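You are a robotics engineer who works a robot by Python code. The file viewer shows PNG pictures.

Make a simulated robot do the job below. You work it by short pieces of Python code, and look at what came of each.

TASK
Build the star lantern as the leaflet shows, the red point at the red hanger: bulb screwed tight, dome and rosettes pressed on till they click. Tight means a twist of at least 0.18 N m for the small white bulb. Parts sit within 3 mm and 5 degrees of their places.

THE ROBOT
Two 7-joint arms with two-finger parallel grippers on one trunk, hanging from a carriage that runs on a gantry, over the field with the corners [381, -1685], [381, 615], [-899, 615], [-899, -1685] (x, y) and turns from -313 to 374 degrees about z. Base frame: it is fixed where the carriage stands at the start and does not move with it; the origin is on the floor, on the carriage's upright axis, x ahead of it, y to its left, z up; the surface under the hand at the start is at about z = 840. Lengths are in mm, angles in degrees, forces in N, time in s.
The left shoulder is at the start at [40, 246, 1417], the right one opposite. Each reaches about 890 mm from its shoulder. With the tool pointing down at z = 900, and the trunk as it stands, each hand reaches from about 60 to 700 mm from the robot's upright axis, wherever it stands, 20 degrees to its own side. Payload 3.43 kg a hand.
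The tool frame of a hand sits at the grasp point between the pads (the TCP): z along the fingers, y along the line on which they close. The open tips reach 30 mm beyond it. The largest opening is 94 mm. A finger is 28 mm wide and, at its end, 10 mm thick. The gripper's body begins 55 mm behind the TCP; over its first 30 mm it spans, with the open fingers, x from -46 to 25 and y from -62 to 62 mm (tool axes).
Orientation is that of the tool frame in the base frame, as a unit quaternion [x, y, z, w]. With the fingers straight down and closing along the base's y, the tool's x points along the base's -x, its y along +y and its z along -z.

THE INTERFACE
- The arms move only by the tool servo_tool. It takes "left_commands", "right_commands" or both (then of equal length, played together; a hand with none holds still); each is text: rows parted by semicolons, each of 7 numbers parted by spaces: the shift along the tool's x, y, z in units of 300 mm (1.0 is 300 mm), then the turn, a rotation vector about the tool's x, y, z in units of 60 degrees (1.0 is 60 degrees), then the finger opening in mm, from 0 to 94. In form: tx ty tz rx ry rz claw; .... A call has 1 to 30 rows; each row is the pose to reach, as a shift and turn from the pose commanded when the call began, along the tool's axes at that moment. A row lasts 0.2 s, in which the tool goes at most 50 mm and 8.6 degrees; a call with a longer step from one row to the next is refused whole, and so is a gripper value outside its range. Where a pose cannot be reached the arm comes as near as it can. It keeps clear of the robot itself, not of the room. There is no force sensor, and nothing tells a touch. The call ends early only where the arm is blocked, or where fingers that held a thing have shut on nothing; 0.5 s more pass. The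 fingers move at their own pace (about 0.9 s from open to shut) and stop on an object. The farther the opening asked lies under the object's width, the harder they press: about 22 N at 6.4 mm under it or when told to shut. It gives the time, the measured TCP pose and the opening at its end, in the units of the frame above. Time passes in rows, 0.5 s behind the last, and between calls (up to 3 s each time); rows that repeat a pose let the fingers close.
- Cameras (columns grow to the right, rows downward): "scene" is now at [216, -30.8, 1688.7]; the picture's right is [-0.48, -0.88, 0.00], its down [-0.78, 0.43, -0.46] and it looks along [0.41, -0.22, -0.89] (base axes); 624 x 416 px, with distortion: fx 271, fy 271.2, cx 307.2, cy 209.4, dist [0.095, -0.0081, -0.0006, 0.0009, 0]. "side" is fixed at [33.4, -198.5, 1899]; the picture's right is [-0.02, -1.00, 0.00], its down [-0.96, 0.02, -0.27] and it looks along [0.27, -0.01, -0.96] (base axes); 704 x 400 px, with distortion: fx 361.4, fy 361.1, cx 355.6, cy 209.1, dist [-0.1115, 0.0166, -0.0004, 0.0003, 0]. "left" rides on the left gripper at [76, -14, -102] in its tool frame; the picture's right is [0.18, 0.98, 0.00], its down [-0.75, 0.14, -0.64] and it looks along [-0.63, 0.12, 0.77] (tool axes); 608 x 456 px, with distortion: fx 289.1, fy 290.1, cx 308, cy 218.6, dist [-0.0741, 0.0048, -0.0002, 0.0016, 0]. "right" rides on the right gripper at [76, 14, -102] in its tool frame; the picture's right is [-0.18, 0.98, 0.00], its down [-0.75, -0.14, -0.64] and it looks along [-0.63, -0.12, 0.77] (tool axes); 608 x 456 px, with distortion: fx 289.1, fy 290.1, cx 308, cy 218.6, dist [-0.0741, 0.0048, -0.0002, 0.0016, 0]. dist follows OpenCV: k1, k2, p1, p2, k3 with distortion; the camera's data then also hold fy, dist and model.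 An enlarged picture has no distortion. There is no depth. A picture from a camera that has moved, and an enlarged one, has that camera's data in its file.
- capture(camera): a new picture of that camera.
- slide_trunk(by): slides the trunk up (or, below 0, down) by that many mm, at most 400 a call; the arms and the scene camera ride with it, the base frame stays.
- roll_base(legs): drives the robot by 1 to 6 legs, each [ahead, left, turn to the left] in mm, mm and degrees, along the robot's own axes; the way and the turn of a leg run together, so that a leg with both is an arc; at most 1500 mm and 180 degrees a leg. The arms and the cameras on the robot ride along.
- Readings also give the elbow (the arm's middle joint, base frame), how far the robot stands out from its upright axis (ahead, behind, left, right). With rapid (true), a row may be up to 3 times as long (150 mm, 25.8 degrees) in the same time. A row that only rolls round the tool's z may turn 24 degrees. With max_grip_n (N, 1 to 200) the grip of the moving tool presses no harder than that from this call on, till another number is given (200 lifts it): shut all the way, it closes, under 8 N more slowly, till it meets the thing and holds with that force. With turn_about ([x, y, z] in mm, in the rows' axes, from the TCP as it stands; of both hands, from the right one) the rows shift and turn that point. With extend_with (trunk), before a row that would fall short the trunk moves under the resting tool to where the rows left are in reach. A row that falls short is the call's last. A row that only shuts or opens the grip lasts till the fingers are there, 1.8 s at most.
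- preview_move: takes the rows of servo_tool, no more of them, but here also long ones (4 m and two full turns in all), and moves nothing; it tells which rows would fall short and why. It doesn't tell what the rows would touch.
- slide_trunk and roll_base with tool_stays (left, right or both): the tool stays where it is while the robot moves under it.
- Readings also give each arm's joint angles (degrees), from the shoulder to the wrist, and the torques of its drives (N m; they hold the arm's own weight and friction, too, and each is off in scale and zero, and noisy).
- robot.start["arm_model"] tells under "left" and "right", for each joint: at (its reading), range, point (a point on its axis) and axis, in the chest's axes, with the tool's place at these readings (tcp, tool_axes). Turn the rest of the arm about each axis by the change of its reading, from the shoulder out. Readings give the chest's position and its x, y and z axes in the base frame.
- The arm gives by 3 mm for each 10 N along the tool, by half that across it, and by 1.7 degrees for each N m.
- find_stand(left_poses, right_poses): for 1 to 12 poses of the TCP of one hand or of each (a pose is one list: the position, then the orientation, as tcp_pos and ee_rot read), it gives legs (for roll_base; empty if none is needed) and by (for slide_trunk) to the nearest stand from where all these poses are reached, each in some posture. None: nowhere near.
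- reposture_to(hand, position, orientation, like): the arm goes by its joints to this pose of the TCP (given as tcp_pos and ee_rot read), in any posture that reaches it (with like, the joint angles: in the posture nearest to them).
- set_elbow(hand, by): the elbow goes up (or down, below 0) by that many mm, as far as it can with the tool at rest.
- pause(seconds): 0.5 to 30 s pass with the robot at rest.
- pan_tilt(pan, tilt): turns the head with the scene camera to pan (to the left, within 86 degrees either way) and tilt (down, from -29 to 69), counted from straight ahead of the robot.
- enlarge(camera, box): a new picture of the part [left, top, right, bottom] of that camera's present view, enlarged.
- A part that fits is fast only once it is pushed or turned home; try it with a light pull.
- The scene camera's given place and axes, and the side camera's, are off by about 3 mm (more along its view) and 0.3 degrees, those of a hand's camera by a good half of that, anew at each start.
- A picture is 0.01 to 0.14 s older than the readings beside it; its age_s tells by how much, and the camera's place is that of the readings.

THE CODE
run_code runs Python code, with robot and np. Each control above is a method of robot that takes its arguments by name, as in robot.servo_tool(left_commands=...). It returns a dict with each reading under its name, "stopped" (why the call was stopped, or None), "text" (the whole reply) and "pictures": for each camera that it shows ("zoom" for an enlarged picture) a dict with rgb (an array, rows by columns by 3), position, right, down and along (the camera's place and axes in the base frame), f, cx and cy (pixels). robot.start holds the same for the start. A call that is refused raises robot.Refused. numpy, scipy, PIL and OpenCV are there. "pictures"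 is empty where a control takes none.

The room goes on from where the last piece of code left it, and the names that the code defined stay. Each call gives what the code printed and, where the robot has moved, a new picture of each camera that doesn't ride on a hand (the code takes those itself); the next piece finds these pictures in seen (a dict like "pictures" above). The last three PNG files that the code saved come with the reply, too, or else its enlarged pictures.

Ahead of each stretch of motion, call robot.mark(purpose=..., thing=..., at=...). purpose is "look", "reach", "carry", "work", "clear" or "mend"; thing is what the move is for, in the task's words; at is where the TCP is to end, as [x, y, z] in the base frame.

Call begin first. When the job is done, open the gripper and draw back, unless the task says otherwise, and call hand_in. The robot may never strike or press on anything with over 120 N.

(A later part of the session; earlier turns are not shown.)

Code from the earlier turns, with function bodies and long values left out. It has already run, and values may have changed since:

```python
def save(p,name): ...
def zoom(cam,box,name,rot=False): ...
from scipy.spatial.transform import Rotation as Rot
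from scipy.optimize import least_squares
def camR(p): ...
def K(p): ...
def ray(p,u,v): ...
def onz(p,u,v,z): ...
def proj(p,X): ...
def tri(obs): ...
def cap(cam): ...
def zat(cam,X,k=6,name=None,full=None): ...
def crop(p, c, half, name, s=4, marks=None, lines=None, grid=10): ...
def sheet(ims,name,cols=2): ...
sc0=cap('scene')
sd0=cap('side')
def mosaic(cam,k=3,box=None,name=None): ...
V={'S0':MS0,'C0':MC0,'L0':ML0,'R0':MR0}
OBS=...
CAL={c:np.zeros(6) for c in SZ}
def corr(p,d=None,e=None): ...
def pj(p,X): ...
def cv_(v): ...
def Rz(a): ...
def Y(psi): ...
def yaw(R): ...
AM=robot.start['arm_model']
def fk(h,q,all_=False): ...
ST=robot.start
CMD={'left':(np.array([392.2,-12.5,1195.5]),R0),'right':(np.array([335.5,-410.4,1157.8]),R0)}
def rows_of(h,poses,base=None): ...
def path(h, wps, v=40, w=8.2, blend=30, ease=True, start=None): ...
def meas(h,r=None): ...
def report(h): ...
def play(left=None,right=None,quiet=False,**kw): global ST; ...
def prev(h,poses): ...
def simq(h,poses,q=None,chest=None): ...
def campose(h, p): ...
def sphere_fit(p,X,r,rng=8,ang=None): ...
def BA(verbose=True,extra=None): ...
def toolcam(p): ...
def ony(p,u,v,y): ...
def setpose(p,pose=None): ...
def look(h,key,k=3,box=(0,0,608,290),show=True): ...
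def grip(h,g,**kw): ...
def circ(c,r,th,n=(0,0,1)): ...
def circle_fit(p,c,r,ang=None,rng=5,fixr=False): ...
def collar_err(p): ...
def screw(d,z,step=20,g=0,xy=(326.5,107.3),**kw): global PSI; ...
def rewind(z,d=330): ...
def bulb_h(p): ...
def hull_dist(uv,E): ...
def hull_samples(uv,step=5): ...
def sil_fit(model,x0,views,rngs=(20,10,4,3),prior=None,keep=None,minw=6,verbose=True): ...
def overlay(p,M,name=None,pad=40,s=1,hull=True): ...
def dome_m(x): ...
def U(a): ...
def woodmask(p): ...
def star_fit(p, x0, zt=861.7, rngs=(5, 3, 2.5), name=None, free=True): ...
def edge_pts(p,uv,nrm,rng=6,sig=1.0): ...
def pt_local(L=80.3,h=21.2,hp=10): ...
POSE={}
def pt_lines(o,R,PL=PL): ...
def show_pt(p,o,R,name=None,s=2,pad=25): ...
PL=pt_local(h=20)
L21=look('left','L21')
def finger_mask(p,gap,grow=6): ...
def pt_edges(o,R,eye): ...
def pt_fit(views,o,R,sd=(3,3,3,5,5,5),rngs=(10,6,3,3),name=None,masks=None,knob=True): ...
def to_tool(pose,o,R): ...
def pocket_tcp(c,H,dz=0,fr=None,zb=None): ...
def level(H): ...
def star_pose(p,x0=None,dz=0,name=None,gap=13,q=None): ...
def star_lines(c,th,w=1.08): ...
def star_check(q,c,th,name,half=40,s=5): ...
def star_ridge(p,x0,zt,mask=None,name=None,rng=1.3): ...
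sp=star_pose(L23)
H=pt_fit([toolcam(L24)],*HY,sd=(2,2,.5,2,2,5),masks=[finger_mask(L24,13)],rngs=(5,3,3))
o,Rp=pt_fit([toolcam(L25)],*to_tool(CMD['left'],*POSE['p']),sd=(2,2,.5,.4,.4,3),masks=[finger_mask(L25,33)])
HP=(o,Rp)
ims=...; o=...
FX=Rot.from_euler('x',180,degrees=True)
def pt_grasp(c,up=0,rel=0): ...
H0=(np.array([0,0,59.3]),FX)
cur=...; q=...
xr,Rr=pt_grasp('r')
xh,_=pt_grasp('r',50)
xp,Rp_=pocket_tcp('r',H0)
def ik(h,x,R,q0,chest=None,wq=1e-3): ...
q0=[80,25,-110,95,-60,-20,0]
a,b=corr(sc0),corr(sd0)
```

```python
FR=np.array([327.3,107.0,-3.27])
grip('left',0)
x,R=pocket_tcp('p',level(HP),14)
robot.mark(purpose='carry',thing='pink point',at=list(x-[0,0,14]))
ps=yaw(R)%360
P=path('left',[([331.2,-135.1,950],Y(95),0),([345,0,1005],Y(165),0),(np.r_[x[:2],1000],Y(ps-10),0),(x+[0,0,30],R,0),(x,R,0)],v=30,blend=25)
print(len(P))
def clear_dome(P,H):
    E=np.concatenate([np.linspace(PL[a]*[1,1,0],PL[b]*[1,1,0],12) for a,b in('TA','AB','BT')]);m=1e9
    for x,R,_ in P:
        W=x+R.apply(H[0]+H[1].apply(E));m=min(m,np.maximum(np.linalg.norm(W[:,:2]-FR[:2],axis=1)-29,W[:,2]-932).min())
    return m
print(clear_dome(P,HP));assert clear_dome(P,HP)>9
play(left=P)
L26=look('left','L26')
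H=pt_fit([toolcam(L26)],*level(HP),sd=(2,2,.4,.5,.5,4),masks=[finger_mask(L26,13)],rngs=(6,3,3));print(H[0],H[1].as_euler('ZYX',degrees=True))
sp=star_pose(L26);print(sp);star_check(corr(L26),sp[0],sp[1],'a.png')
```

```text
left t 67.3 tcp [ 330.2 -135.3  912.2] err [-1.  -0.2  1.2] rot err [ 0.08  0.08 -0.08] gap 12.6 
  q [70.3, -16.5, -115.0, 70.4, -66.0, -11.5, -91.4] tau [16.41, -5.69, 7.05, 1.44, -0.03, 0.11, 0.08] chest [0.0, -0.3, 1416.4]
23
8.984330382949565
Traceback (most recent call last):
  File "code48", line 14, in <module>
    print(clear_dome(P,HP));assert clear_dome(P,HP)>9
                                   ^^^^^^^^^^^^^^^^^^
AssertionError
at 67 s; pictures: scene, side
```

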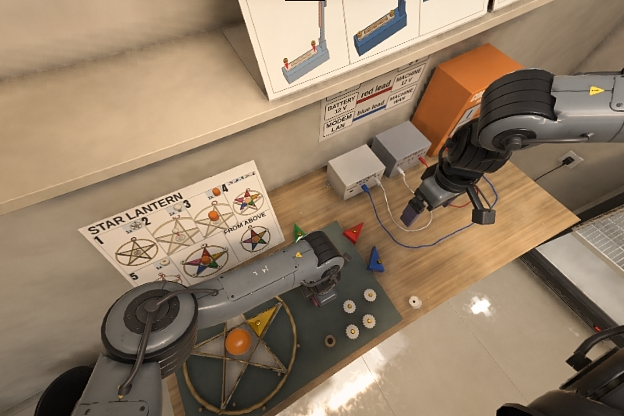

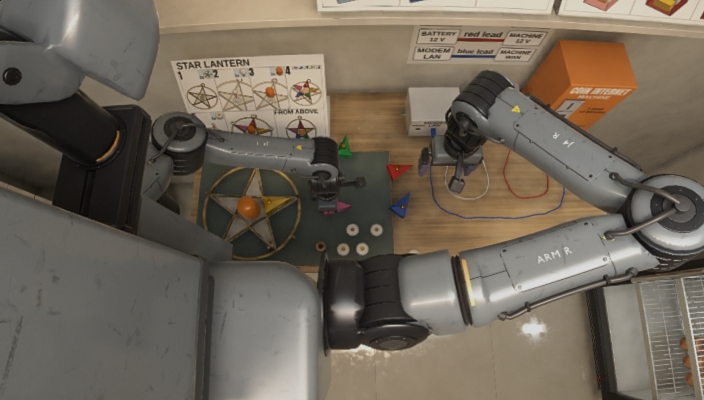

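```python
P=path('left',[([331.2,-135.1,950],Y(95),0),([345,0,1012],Y(165),0),(np.r_[x[:2],1008],Y(ps-10),0),(x+[0,0,30],R,0),(x,R,0)],v=30,blend=25)
print(clear_dome(P,HP))
play(left=P)
L26=look('left','L26')
H=pt_fit([toolcam(L26)],*level(HP),sd=(2,2,.4,.5,.5,4),masks=[finger_mask(L26,13)],rngs=(6,3,3));print(H[0],H[1].as_euler('ZYX',degrees=True))
sp=star_pose(L26);print(sp);star_check(corr(L26),sp[0],sp[1],'a.png')
```

```text
13.859931211505078
left t 72.3 tcp [349.5 165.5 928.6] err [-1.05 -1.18  0.35] rot err [ 0.03  0.16 -0.16] gap 12.6 
  q [73.9, 35.4, -113.6, 109.0, -62.4, -22.6, 49.2] tau [16.95, 0.59, 6.11, 3.76, -0.02, 0.07, 0.09] chest [0.0, -0.3, 1416.1]
L26 cam-cmd [-0.42 -0.7   0.81] [-0.    0.25 -0.19] fk-cmd [-0.18 -1.08 -1.06] [ 0.08  0.19 -0.14]
pt_fit d [ 0.82  0.17 -0.08 -0.15  0.11 -0.3 ] sd [0.22 0.11 0.38 0.24 0.46 0.11] n 332 med 0.06
[ 0.51 -0.19 59.53] [  0.12  -0.11 179.85]
(array([327.39, 107.38, 865.46]), -3.29, [0, 38, 4, 21, 14], 0.015)
at 72 s; pictures: scene, side, L26.png, a.png
```

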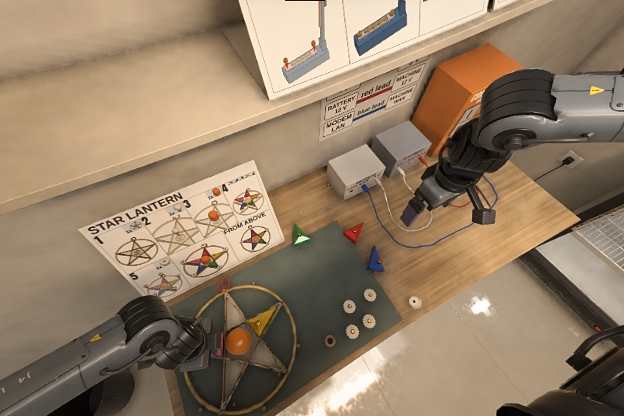

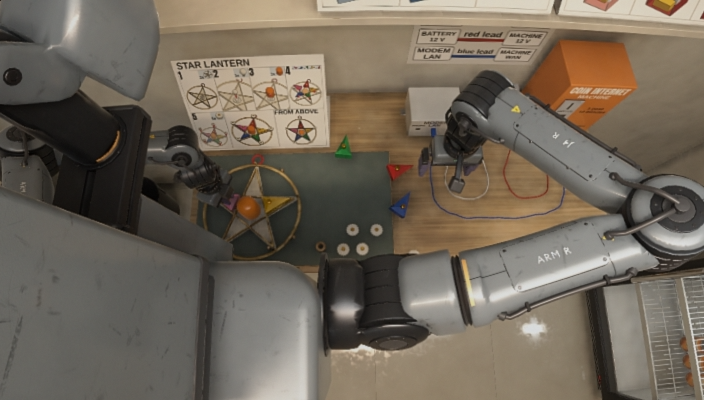

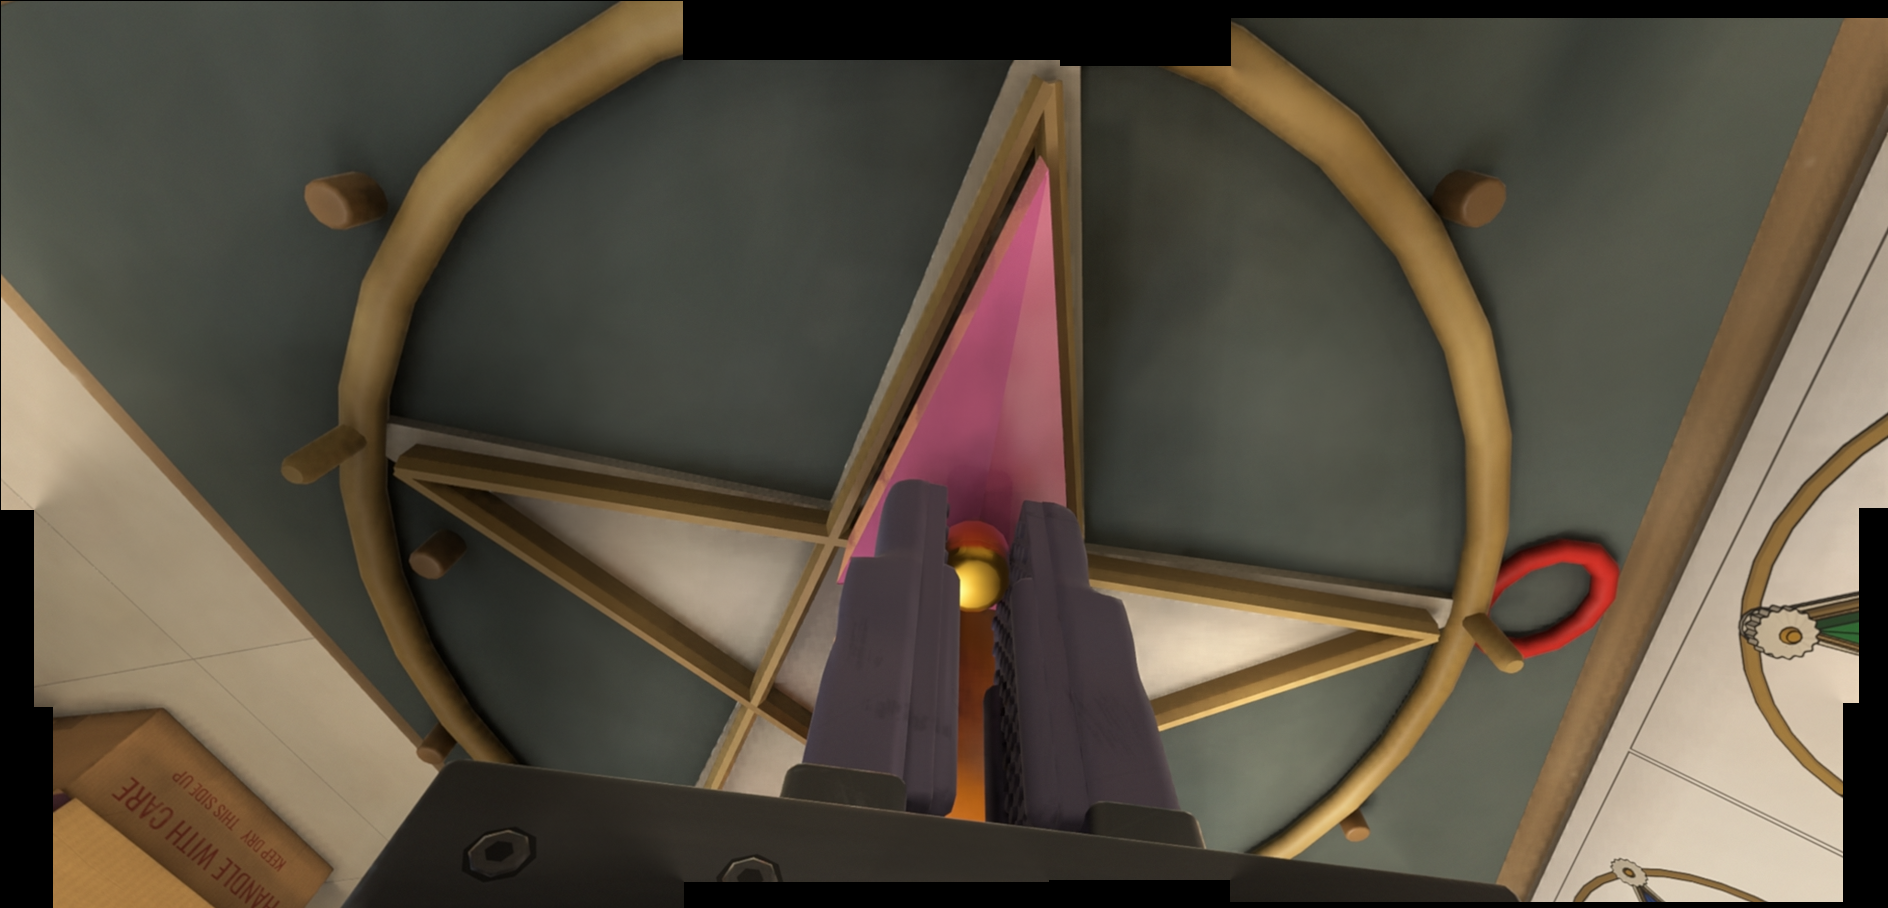

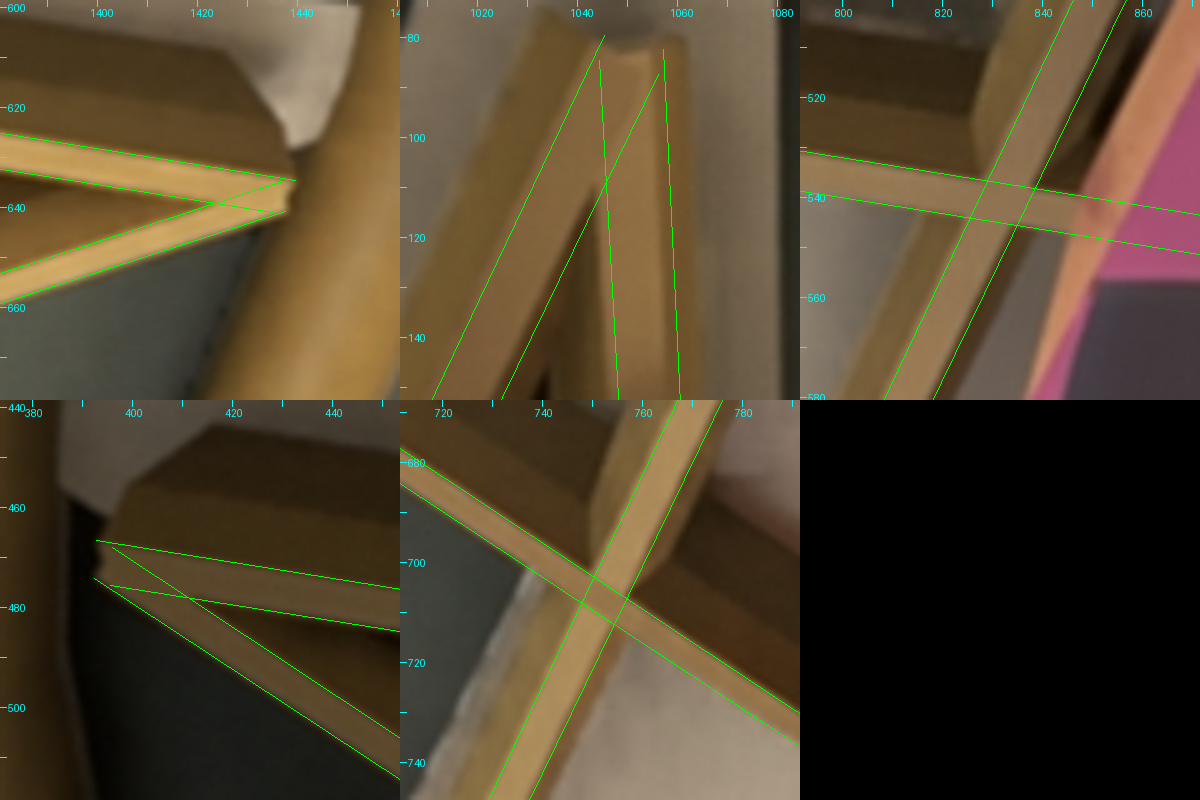

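```python
HP=level(H);x,R=pocket_tcp('p',HP,0,np.r_[sp[0][:2],sp[1]],sp[0][2]-9.7);print(x,yaw(R))
play(left=[(x+[0,0,dz],R,0) for dz in(11,7,3,-.6)])
L27=look('left','L27')
H=pt_fit([toolcam(L27)],*HP,sd=(2,2,.4,1,1,4),masks=[finger_mask(L27,13)],rngs=(5,3,3));print(H[0],H[1].as_euler('ZYX',degrees=True))
sp=star_pose(L27);print(sp, 'point bottom below stick top',sp[0][2]-(CMD['left'][0][2]-H[0][2]))
```

```text
[350.53 166.23 915.3 ] -111.16672674831537
left t 73.5 tcp [350.4 167.6 914.6] err [-0.13  1.37 -0.1 ] rot err [ 0.06  0.32 -0.02] gap 12.6 
  q [72.5, 35.0, -114.0, 107.2, -60.9, -23.2, 48.0] tau [15.4, -0.2, 6.45, 2.73, -0.12, 0.18, 0.16] chest [0.0, -0.3, 1416.1]
L27 cam-cmd [0.18 0.94 1.36] [-0.01  0.21 -0.09] fk-cmd [-0.25 -0.12 -0.15] [ 0.06  0.19 -0.05]
pt_fit d [-0.27 -0.5  -0.02 -1.47  0.84 -0.07] sd [0.34 0.14 0.37 0.34 0.83 0.13] n 338 med 0.14
[ 0.24  0.32 59.55] [  0.2   -0.84 178.53]
(array([327.  , 106.07, 864.74]), -3.43, [1, 37, 2, 21, 13], 0.017) point bottom below stick top 9.59370972110014
at 74 s; pictures: scene, side, L27.png
```

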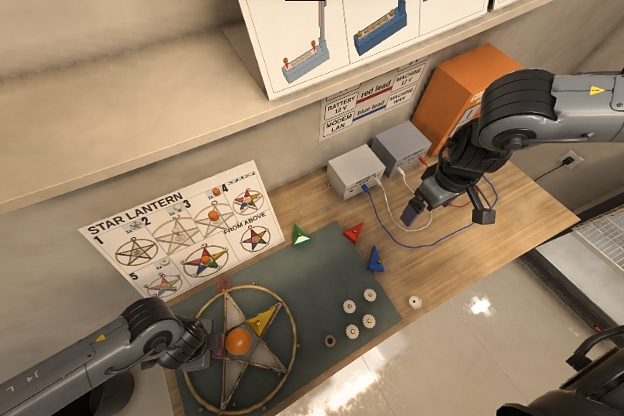

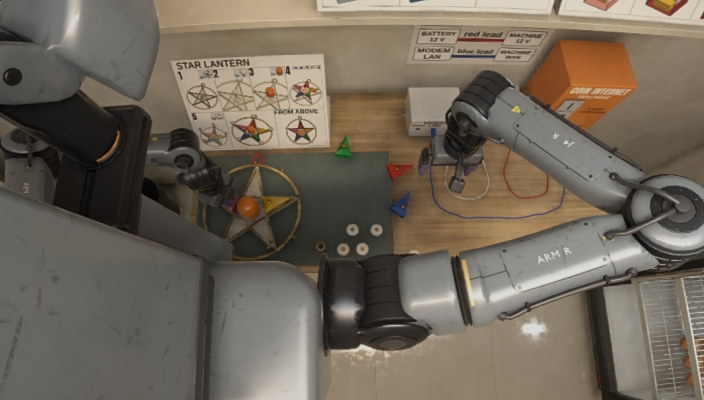

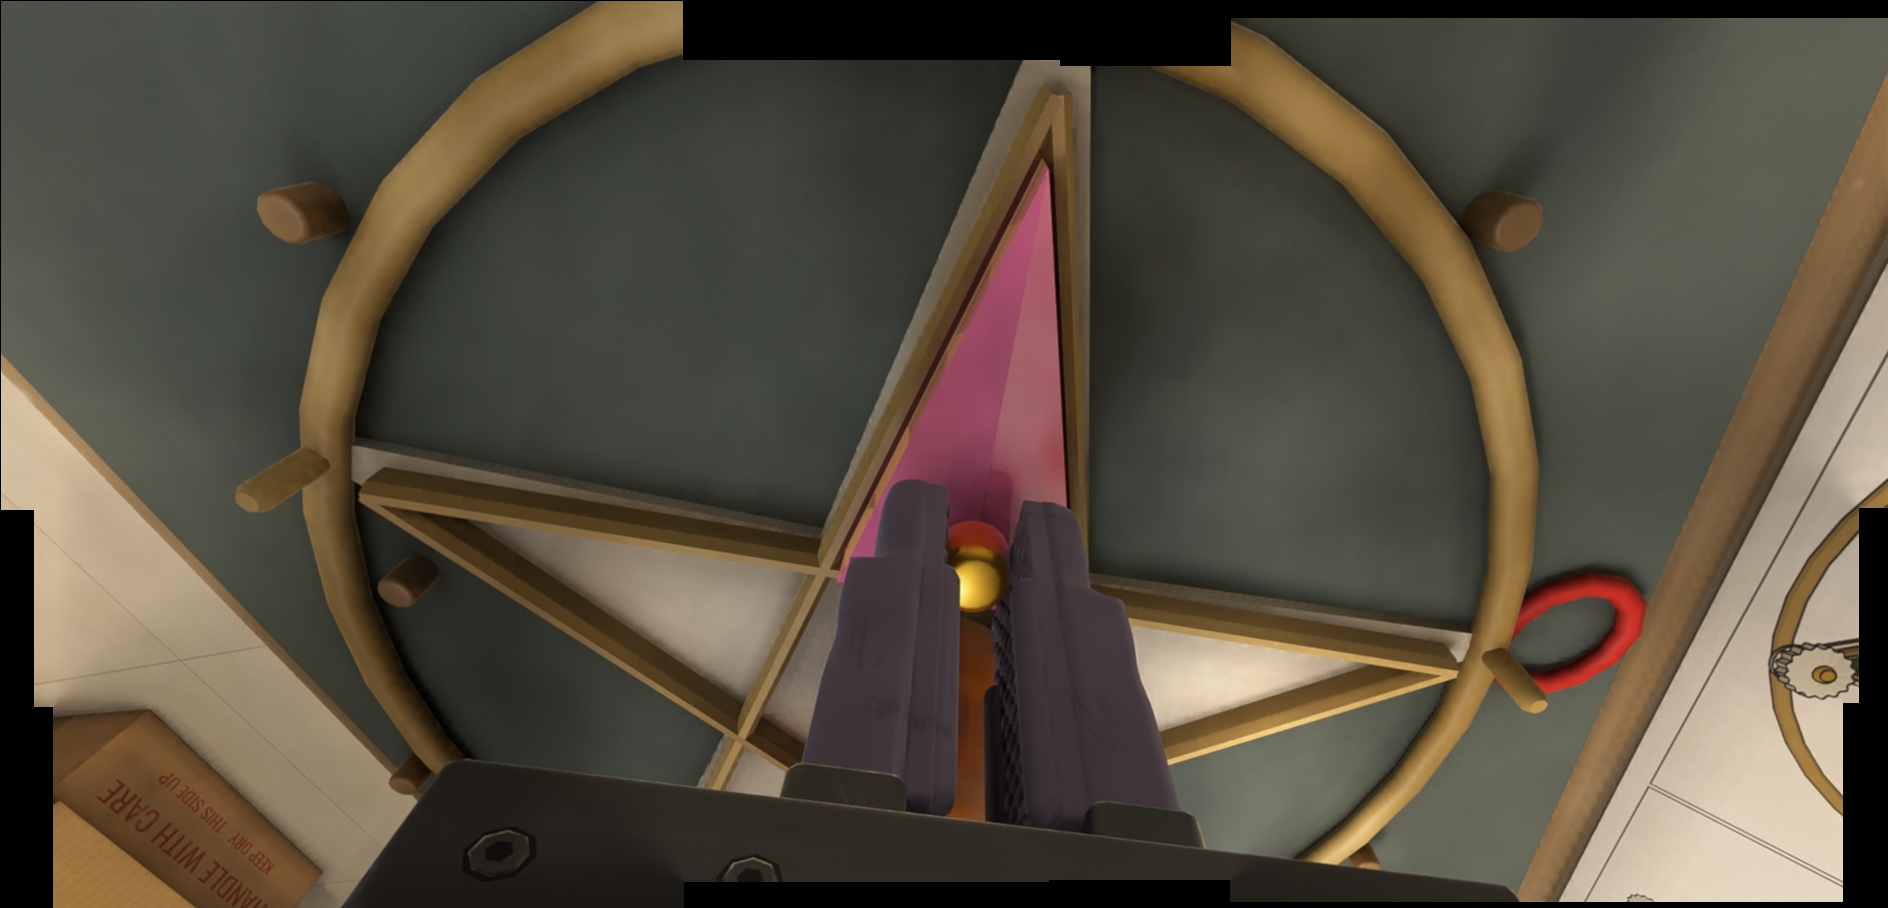

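```python
robot.mark(purpose='clear',thing='pink point',at=[340,330,1000])
play(left=[(x,R,30)],quiet=True)
play(left=path('left',[(x+[0,0,40],R,40),([340,330,1000],R,56)],v=36,blend=20))
qs=np.array(ST['right_joint angles'])
xh,_=pt_grasp('r',110)
for q0 in([20,70,-45,100,-60,-10,0],[50,60,-80,95,-60,-10,0],[80,50,-110,95,-60,0,0]):
    qe,e=ik('right',xh,Rr,q0);print(qe,e)
    print(np.array([np.r_[fk('right',qs+(qe-qs)*t)[0]+ST['chest position'],fk('right',qs+(qe-qs)*t,True)[2][3]+ST['chest position']] for t in np.linspace(0,1,6)]))
```

```text
left t 76.1 tcp [ 338.7  330.8 1000.6] err [-1.3  0.8  0.6] rot err [-0.16  0.03 -0.18] gap 54.7 
  q [81.9, 67.2, -111.4, 120.8, -66.1, -16.9, 29.3] tau [12.07, 0.52, 6.44, 2.09, 0.02, 0.1, 0.13] chest [0.0, -0.2, 1416.1]
[  82.56   63.33 -104.64  100.36  -64.75   -0.48   17.25] 0.0
[[ 335.96 -410.22 1156.76  111.92 -563.15 1517.4 ]
 [ 333.76 -442.83 1127.03   70.86 -580.72 1471.25]
 [ 342.53 -431.89 1082.57   67.64 -585.51 1414.8 ]
 [ 366.27 -393.5  1042.61  100.9  -578.1  1371.1 ]
 [ 399.53 -357.37 1018.95  157.31 -560.53 1358.43]
 [ 441.67 -355.8  1017.75  216.5  -535.61 1385.01]]
[  85.     63.03 -107.97  100.58  -63.41    0.25   17.83] 0.0
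[[ 335.96 -410.22 1156.76  111.92 -563.15 1517.4 ]
 [ 333.14 -441.82 1126.1    70.31 -580.84 1470.8 ]
 [ 342.08 -428.63 1080.9    67.74 -585.5  1413.9 ]
 [ 366.12 -388.34 1041.    102.43 -577.79 1370.86]
 [ 399.34 -352.79 1017.86  159.91 -559.92 1360.5 ]
 [ 441.67 -355.8  1017.75  218.58 -534.89 1390.73]]
[  87.17   62.7  -110.95  100.77  -62.18    0.91   18.37] 0.0
[[ 335.96 -410.22 1156.76  111.92 -563.15 1517.4 ]
 [ 332.6  -440.83 1125.22   69.83 -580.96 1470.33]
 [ 341.72 -425.48 1079.34   67.89 -585.48 1412.96]
 [ 366.01 -383.42 1039.52  103.94 -577.46 1370.53]
 [ 399.15 -348.48 1016.85  162.41 -559.27 1362.34]
 [ 441.67 -355.8  1017.75  220.52 -534.1  1395.92]]
at 76 s; pictures: scene, side
```

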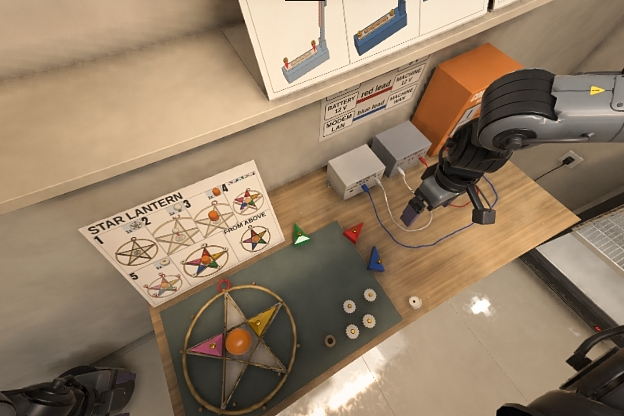

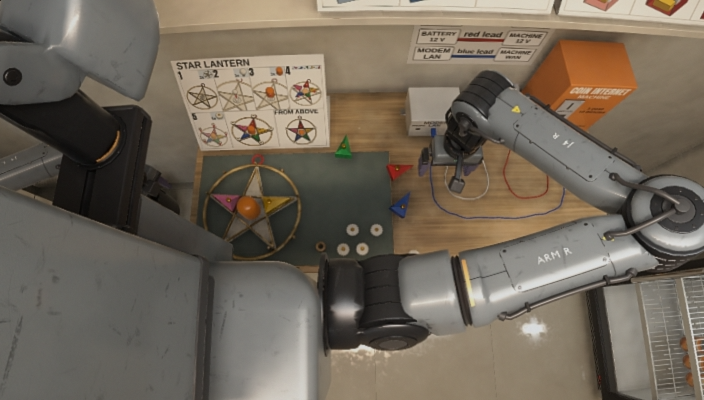

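```python
xh,Rr=pt_grasp('r',80);qe,e=ik('right',xh,Rr,[70,55,-100,95,-60,0,10]);print(qe)
robot.mark(purpose='reach',thing='red point',at=[float(v) for v in pt_grasp('r')[0]])
ST=robot.reposture_to(hand='right',position=[round(float(v),2) for v in xh],orientation=[round(float(v),5) for v in Rr.as_quat()],like=[round(float(v),1) for v in qe])
print(ST['stopped']);CMD['right']=(xh,Rr);report('right');report('left')
R1=look('right','R1')
```

```text
[  77.29   61.56 -102.84   97.56  -62.19   -2.38   15.74]
None
right t 80.1 tcp [ 441.6 -351.7  987.8] err [-0.09 -0.15 -0.25] rot err [0.08 0.07 0.08] gap 93.7 
  q [74.9, 61.7, -99.7, 97.1, -63.3, -2.9, 14.8] tau [14.02, 2.41, 9.06, -0.47, 0.45, -0.02, -0.09] chest [0.0, -0.4, 1416.1]
left t 80.1 tcp [ 338.8  330.3 1000.8] err [-1.2  0.3  0.8] rot err [-0.16  0.03 -0.18] gap 54.7 
  q [83.9, 66.8, -113.8, 120.9, -65.3, -16.6, 29.8] tau [13.03, 0.49, 6.7, 2.45, -0.1, 0.17, 0.14] chest [0.0, -0.4, 1416.1]
R1 cam-cmd [ 0.34 -1.03 -0.42] [0.04 0.01 0.26] fk-cmd [ 0.05 -0.23 -1.06] [0.17 0.07 0.16]
at 80 s; pictures: scene, side, R1.png
```

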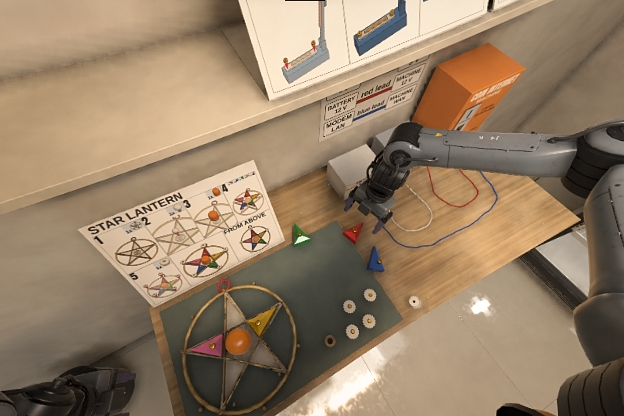

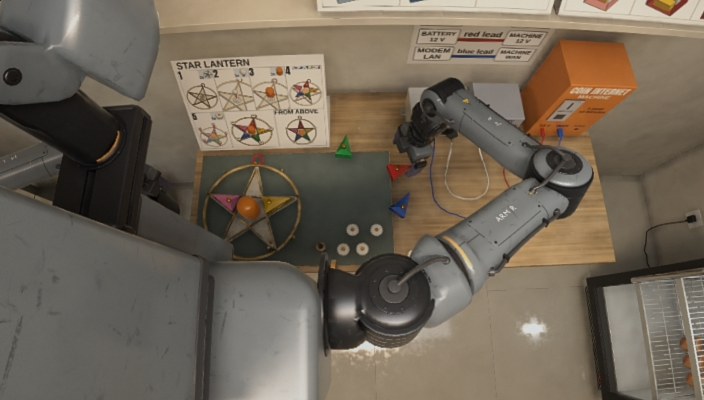

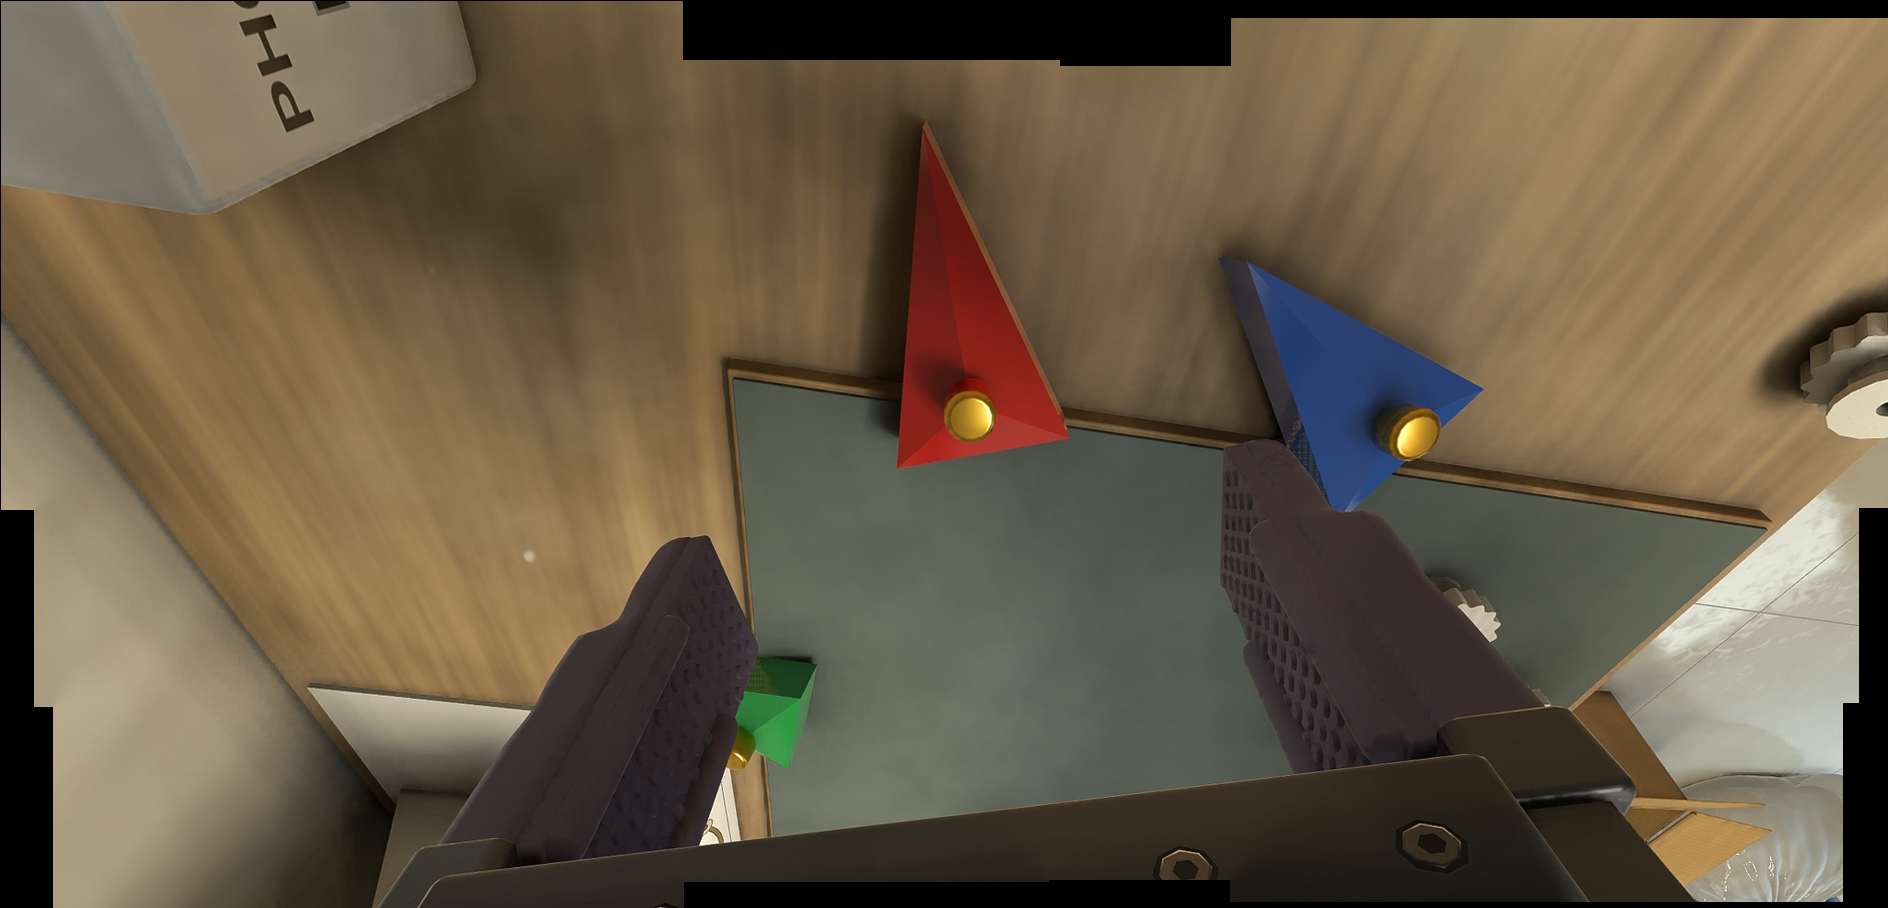

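```python
OBS['R1']=dict(rT=(922,132),rA=(897,468),rB=(1068,437),rK=(969,415),bT=(1248,262),bB=(1484,389),bK=(1416,434),mFR=(734,379),mNR=(1766,529),gB=(806,699),gA=(788,767))
OBS['L21']=dict(yT=(1046,167),pA=(939,702),gB=(1678,99),p1=(180,87))
OBS['L25']=dict(pT=(1047,179),pK=(974,584),ro1=(1509,271),ro3=(1687,491))
for v in OBS:
    for n in('c1','c2','c3','c4','c5','col','bA'): OBS[v].pop(n,None)
print(CAL)
BA(['rT','rA','rB','rK','bT','bB','bK','mFR','mNR','gA','gB','ro1','ro2','ro3','ro4','flip','pegG','pegY','pegP','pegR','yT','pT'])
for c,ks in(('r',('R0','L0','R1')),('g',('R0','L0','C0','S0','L4','L21','R1')),('b',('R0','C0','L21','R1'))):
    vs=[cv_(k) for k in ks];ms=[finger_mask(V[k],{'L4':31,'L21':33}.get(k,94)) if k[0] in 'LR' else None for k in ks]
    POSE[c]=pt_fit(vs,*POSE[c],masks=ms,rngs=(6,4,3,3));o,R=POSE[c]
    print(c,o,R.as_euler('ZYX',degrees=True),[round(float((o+R.apply(PL[k]*[1,1,0]))[2]),1) for k in 'TAB'])
```

```text
{'scene': array([ 1.76,  0.2 , -4.55,  0.11,  0.35,  0.06]), 'side': array([ 0.35, -0.92, -0.64, -0.15,  0.16, -0.01]), 'left': array([-0.36,  0.31,  2.42, -0.08, -0.14,  0.05]), 'right': array([ 0.6 ,  0.84,  2.1 ,  0.02,  0.04, -0.13])}
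scene [ 1.36  0.7  -4.87  0.14  0.36  0.  ] +- [2.   2.05 1.74 0.14 0.13 0.1 ]
side [ 0.24 -0.46 -1.28 -0.13  0.17 -0.05] +- [2.05 2.28 1.91 0.12 0.11 0.08]
left [-0.41  0.23  2.5  -0.12 -0.09  0.07] +- [0.37 0.94 1.15 0.08 0.07 0.07]
right [ 0.09  0.74  1.37 -0.01  0.01 -0.14] +- [0.67 1.14 1.22 0.12 0.09 0.08]
S0 rms 1.00 [ 0. -0.  0.] [-0.  0.  0.] []
C0 rms 1.19 [-0.05 -0.01  0.03] [-0.01  0.   -0.  ] []
L0 rms 1.03 [-0.27 -0.01 -0.08] [0.03 0.02 0.01] []
R0 rms 1.20 [ 0.17  0.18 -0.06] [0.01 0.   0.01] []
L1 rms 0.75 [0.12 0.14 0.46] [ 0.02 -0.   -0.01] []
L2 rms 0.91 [-0.24  0.17 -0.79] [-0.    0.   -0.01] []
L4 rms 0.99 [0.17 0.12 0.24] [-0.02 -0.03  0.01] []
L15 rms 1.22 [ 0.14 -0.08 -0.03] [ 0.02 -0.05  0.02] []
R1 rms 1.26 [ 0.21 -0.03  0.07] [ 0.01 -0.02 -0.  ] [('gB', 3.5)]
L21 rms 1.64 [-0.78 -0.4  -1.13] [-0.03  0.02 -0.01] []
L25 rms 1.05 [ 0.13 -0.28  0.93] [-0.    0.02 -0.02] []
bB [ 294.15 -353.58  861.19] [0.46 0.46 1.55]
bK [ 322.17 -349.08  886.08] [0.44 0.44 1.52]
bT [ 374.87 -375.67  860.31] [0.48 0.48 1.59]
flip [ 182.75 -369.49  866.89] [0.61 1.08 1.87]
gA [ 498.45 -147.72  874.45] [0.43 0.4  1.51]
gB [ 491.04 -199.16  876.  ] [0.39 0.38 1.48]
mFR [ 513.81 -317.86  850.36] [0.55 0.49 1.58]
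mNR [ 158.92 -317.5   851.25] [0.53 0.51 1.52]
pT [ 331.08 -195.83  871.51] [0.32 0.35 1.65]
pegG [207.34  21.03 876.78] [0.41 0.48 1.58]
pegP [371.03 246.81 877.75] [0.66 0.85 1.85]
pegR [472.75 107.34 875.47] [1.78 1.32 4.85]
pegY [371.57 -32.18 877.47] [0.38 0.37 1.56]
rA [ 460.65 -308.77  872.66] [0.47 0.45 1.53]
rB [ 411.25 -325.    869.87] [0.45 0.44 1.53]
rK [ 442.18 -338.22  889.75] [0.47 0.45 1.51]
rT [ 461.53 -391.77  860.68] [0.53 0.51 1.58]
ro1 [ 258.13 -197.85  879.2 ] [0.31 0.32 1.48]
ro2 [ 256.45 -268.22  877.8 ] [0.41 0.62 1.7 ]
ro3 [ 201.09 -170.21  878.32] [0.39 0.35 1.5 ]
ro4 [ 201.44 -225.05  878.67] [0.4  0.44 1.53]
yT [ 466.99 -115.14  871.53] [0.35 0.34 1.5 ]
pt_fit d [ 0.36  0.14 -0.78 -0.18  0.18 -0.04] sd [0.14 0.13 0.13 0.37 0.33 0.1 ] n 826 med 0.41
r [ 442.06 -332.02  849.34] [-71.23   7.88   2.48] [840.9, 853.1, 850.8]
pt_fit d [-1.16  0.65  0.7   1.08  0.04 -0.18] sd [0.08 0.14 0.16 0.46 0.21 0.2 ] n 820 med 0.40
g [ 509.36 -175.68  852.43] [-7.92 10.31 -0.65] [841.4, 855.5, 856.1]
pt_fit d [-0.03 -0.16 -0.31  0.39 -0.08 -0.  ] sd [0.1  0.13 0.14 0.35 0.22 0.13] n 860 med 0.52
b [ 325.45 -337.29  845.88] [-32.61   5.4   16.15] [840.1, 854.9, 840.4]
at 80 s; pictures: none, as the robot has not moved
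```

```python
x,R=pt_grasp('r',.4)
play(right=path('right',[(pt_grasp('r',40)[0],R,36),(x,R,32)],v=28))
R2=look('right','R2')
HR=pt_fit([toolcam(R2)],*to_tool(CMD['right'],*POSE['r']),sd=(2,2,.7,.5,.5,3),masks=[finger_mask(R2,33)],name='a.png');print(HR[0],HR[1].as_euler('ZYX',degrees=True))
```

```text
right t 81.4 tcp [ 442.3 -340.   908.2] err [ 0.05  0.59 -0.22] rot err [0.  0.1 0.1] gap 31.8 
  q [66.5, 55.2, -101.4, 87.7, -54.5, -4.7, 11.1] tau [14.5, 3.14, 8.17, -0.15, 0.54, -0.08, -0.03] chest [0.0, -0.3, 1416.1]
R2 cam-cmd [-1.39 -1.86 -0.21] [0.   0.08 0.21] fk-cmd [-0.63 -0.06 -0.66] [0.02 0.01 0.22]
pt_fit d [ 0.26  0.42  0.64  0.09 -0.08 -0.07] sd [0.21 0.1  0.31 0.22 0.4  0.12] n 371 med 0.12
[ 0.26 -0.42 59.06] [   0.07    0.08 -179.91]
at 81 s; pictures: scene, side, R2.png, a.png
```

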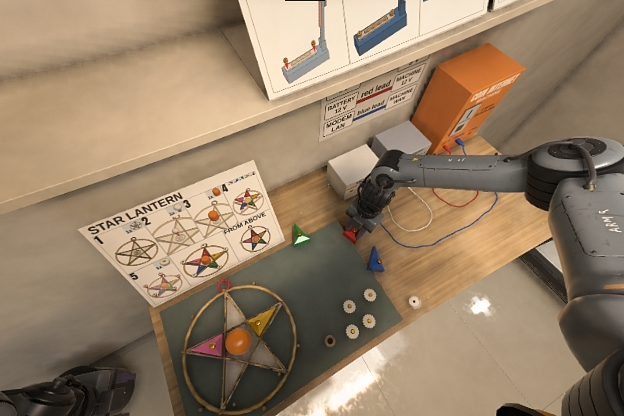

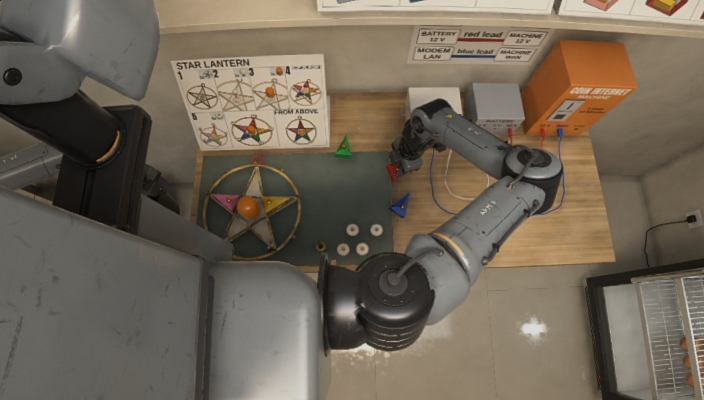

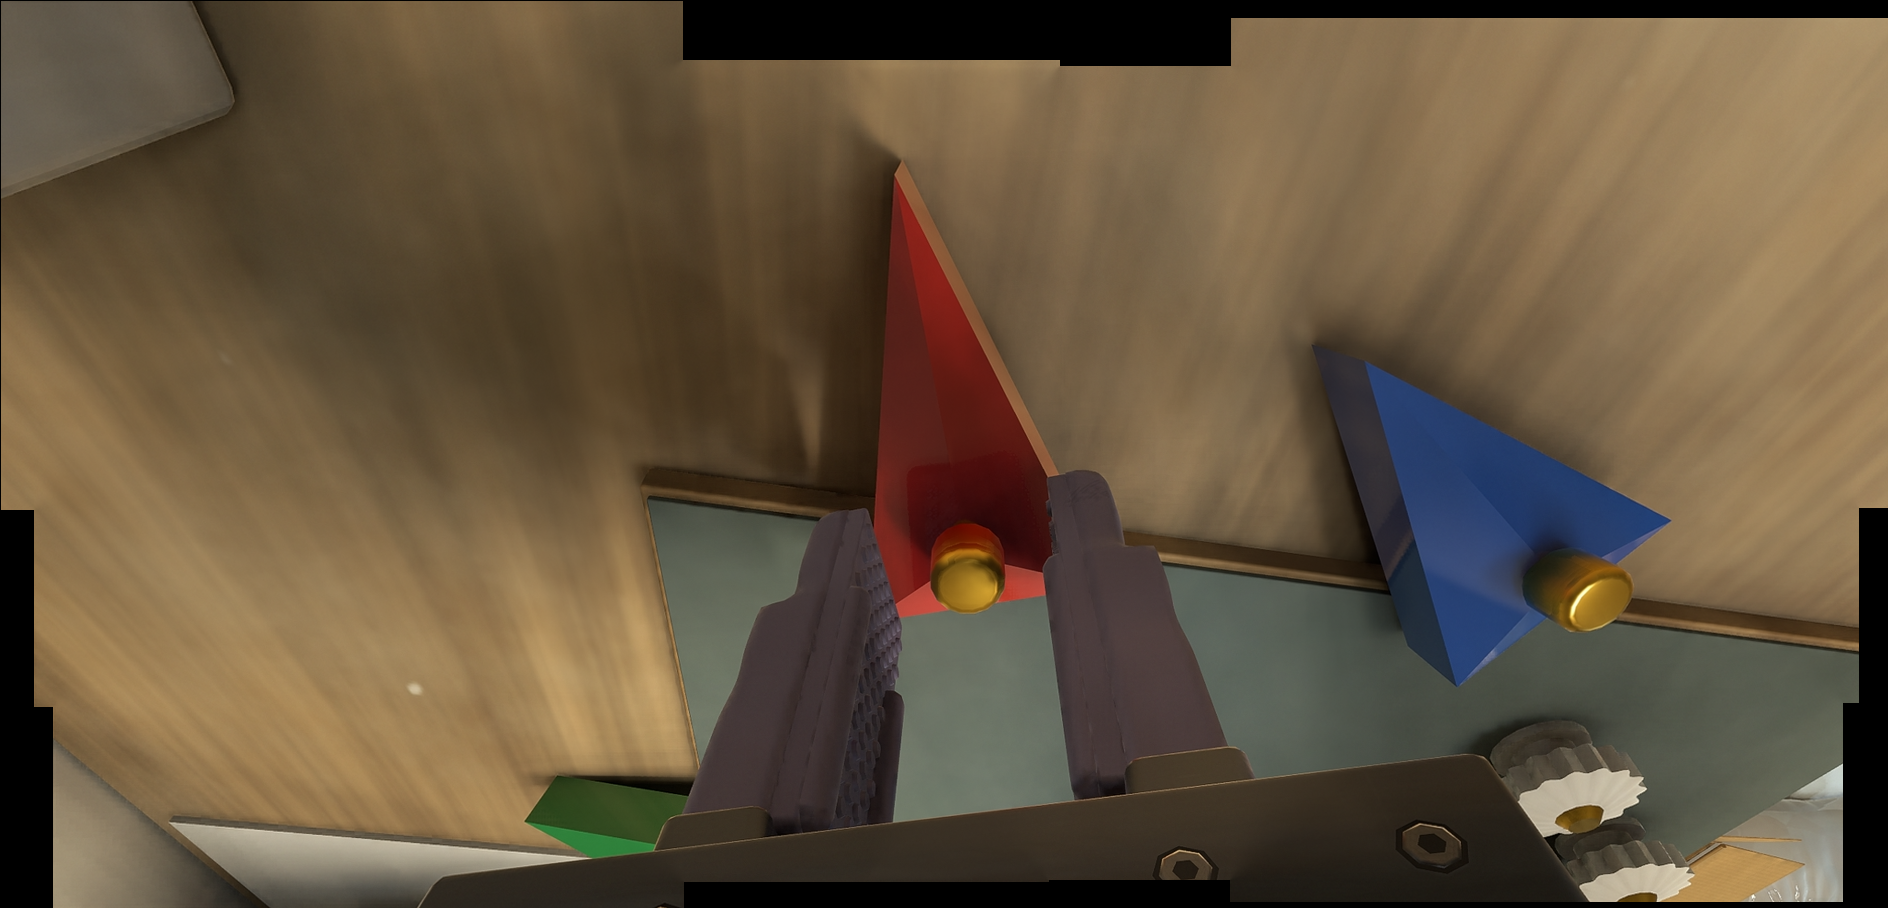

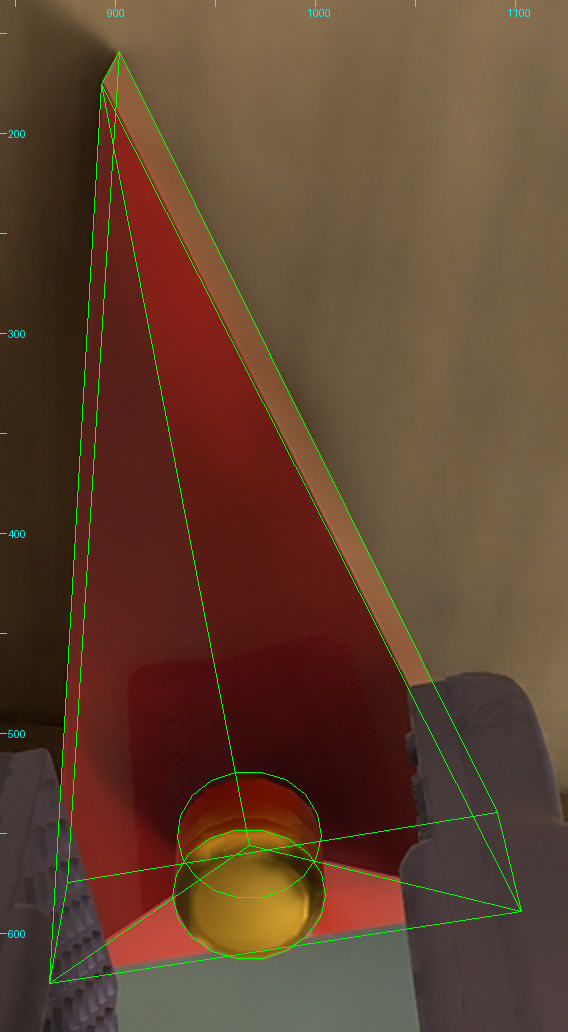

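```python
x,R=pocket_tcp('r',level(HR),15)
x0,R0_=CMD['right']
P=path('right',[(x0+[0,0,50],R0_,0),(x+[12,-60,45],Rz(-8)*R,0),(x+[0,0,38],R,0),(x,R,0)],v=38,blend=20,start=(x0,R0_,0))
print(len(P),clear_dome(P,HR));r=prev('right',P)
assert clear_dome(P,HR)>10 and 'every row is in reach' in r['text']
grip('right',0)
robot.mark(purpose='carry',thing='red point',at=list(x-[0,0,15]))
play(right=P)
R3=look('right','R3')
H=pt_fit([toolcam(R3)],*level(HR),sd=(2,2,.4,.5,.5,4),masks=[finger_mask(R3,13)],rngs=(6,3,3));print(H[0],H[1].as_euler('ZYX',degrees=True))
sp=star_pose(R3);print(sp);star_check(corr(R3),sp[0],sp[1],'a.png')
```

```text
16 15.84652403707679
every row is in reach
right t 82.1 tcp [ 442.1 -341.2  909.6] err [-0.15 -0.61  1.18] rot err [0.  0.1 0.1] gap 12.7 
  q [66.5, 55.2, -101.4, 87.5, -54.5, -4.6, 11.0] tau [14.41, 3.63, 7.99, -0.2, 0.41, -0.08, -0.07] chest [0.0, -0.3, 1416.1]
right t 85.8 tcp [392.  102.  928.2] err [ 1.35 -0.95 -0.66] rot err [-0.   0.   0.1] gap 12.7 
  q [72.9, -10.6, -111.6, 69.1, -67.0, -9.4, -5.8] tau [16.96, -3.99, 8.16, -0.42, 0.38, -0.22, -0.02] chest [0.1, -0.4, 1416.2]
R3 cam-cmd [ 1.29 -1.71 -0.71] [ 0.09 -0.14  0.03] fk-cmd [ 0.37 -1.12 -1.29] [ 0.03 -0.05  0.  ]
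pt_fit d [-0.22 -0.55  0.04 -0.42 -0.19 -0.08] sd [0.25 0.13 0.39 0.24 0.47 0.13] n 323 med 0.13
[ 0.04  0.12 59.02] [  0.15   0.19 179.58]
(array([329.1 , 107.73, 870.53]), -3.56, [33, 7, 0, 0, 2], 0.036)
at 86 s; pictures: scene, side, R3.png, a.png
```

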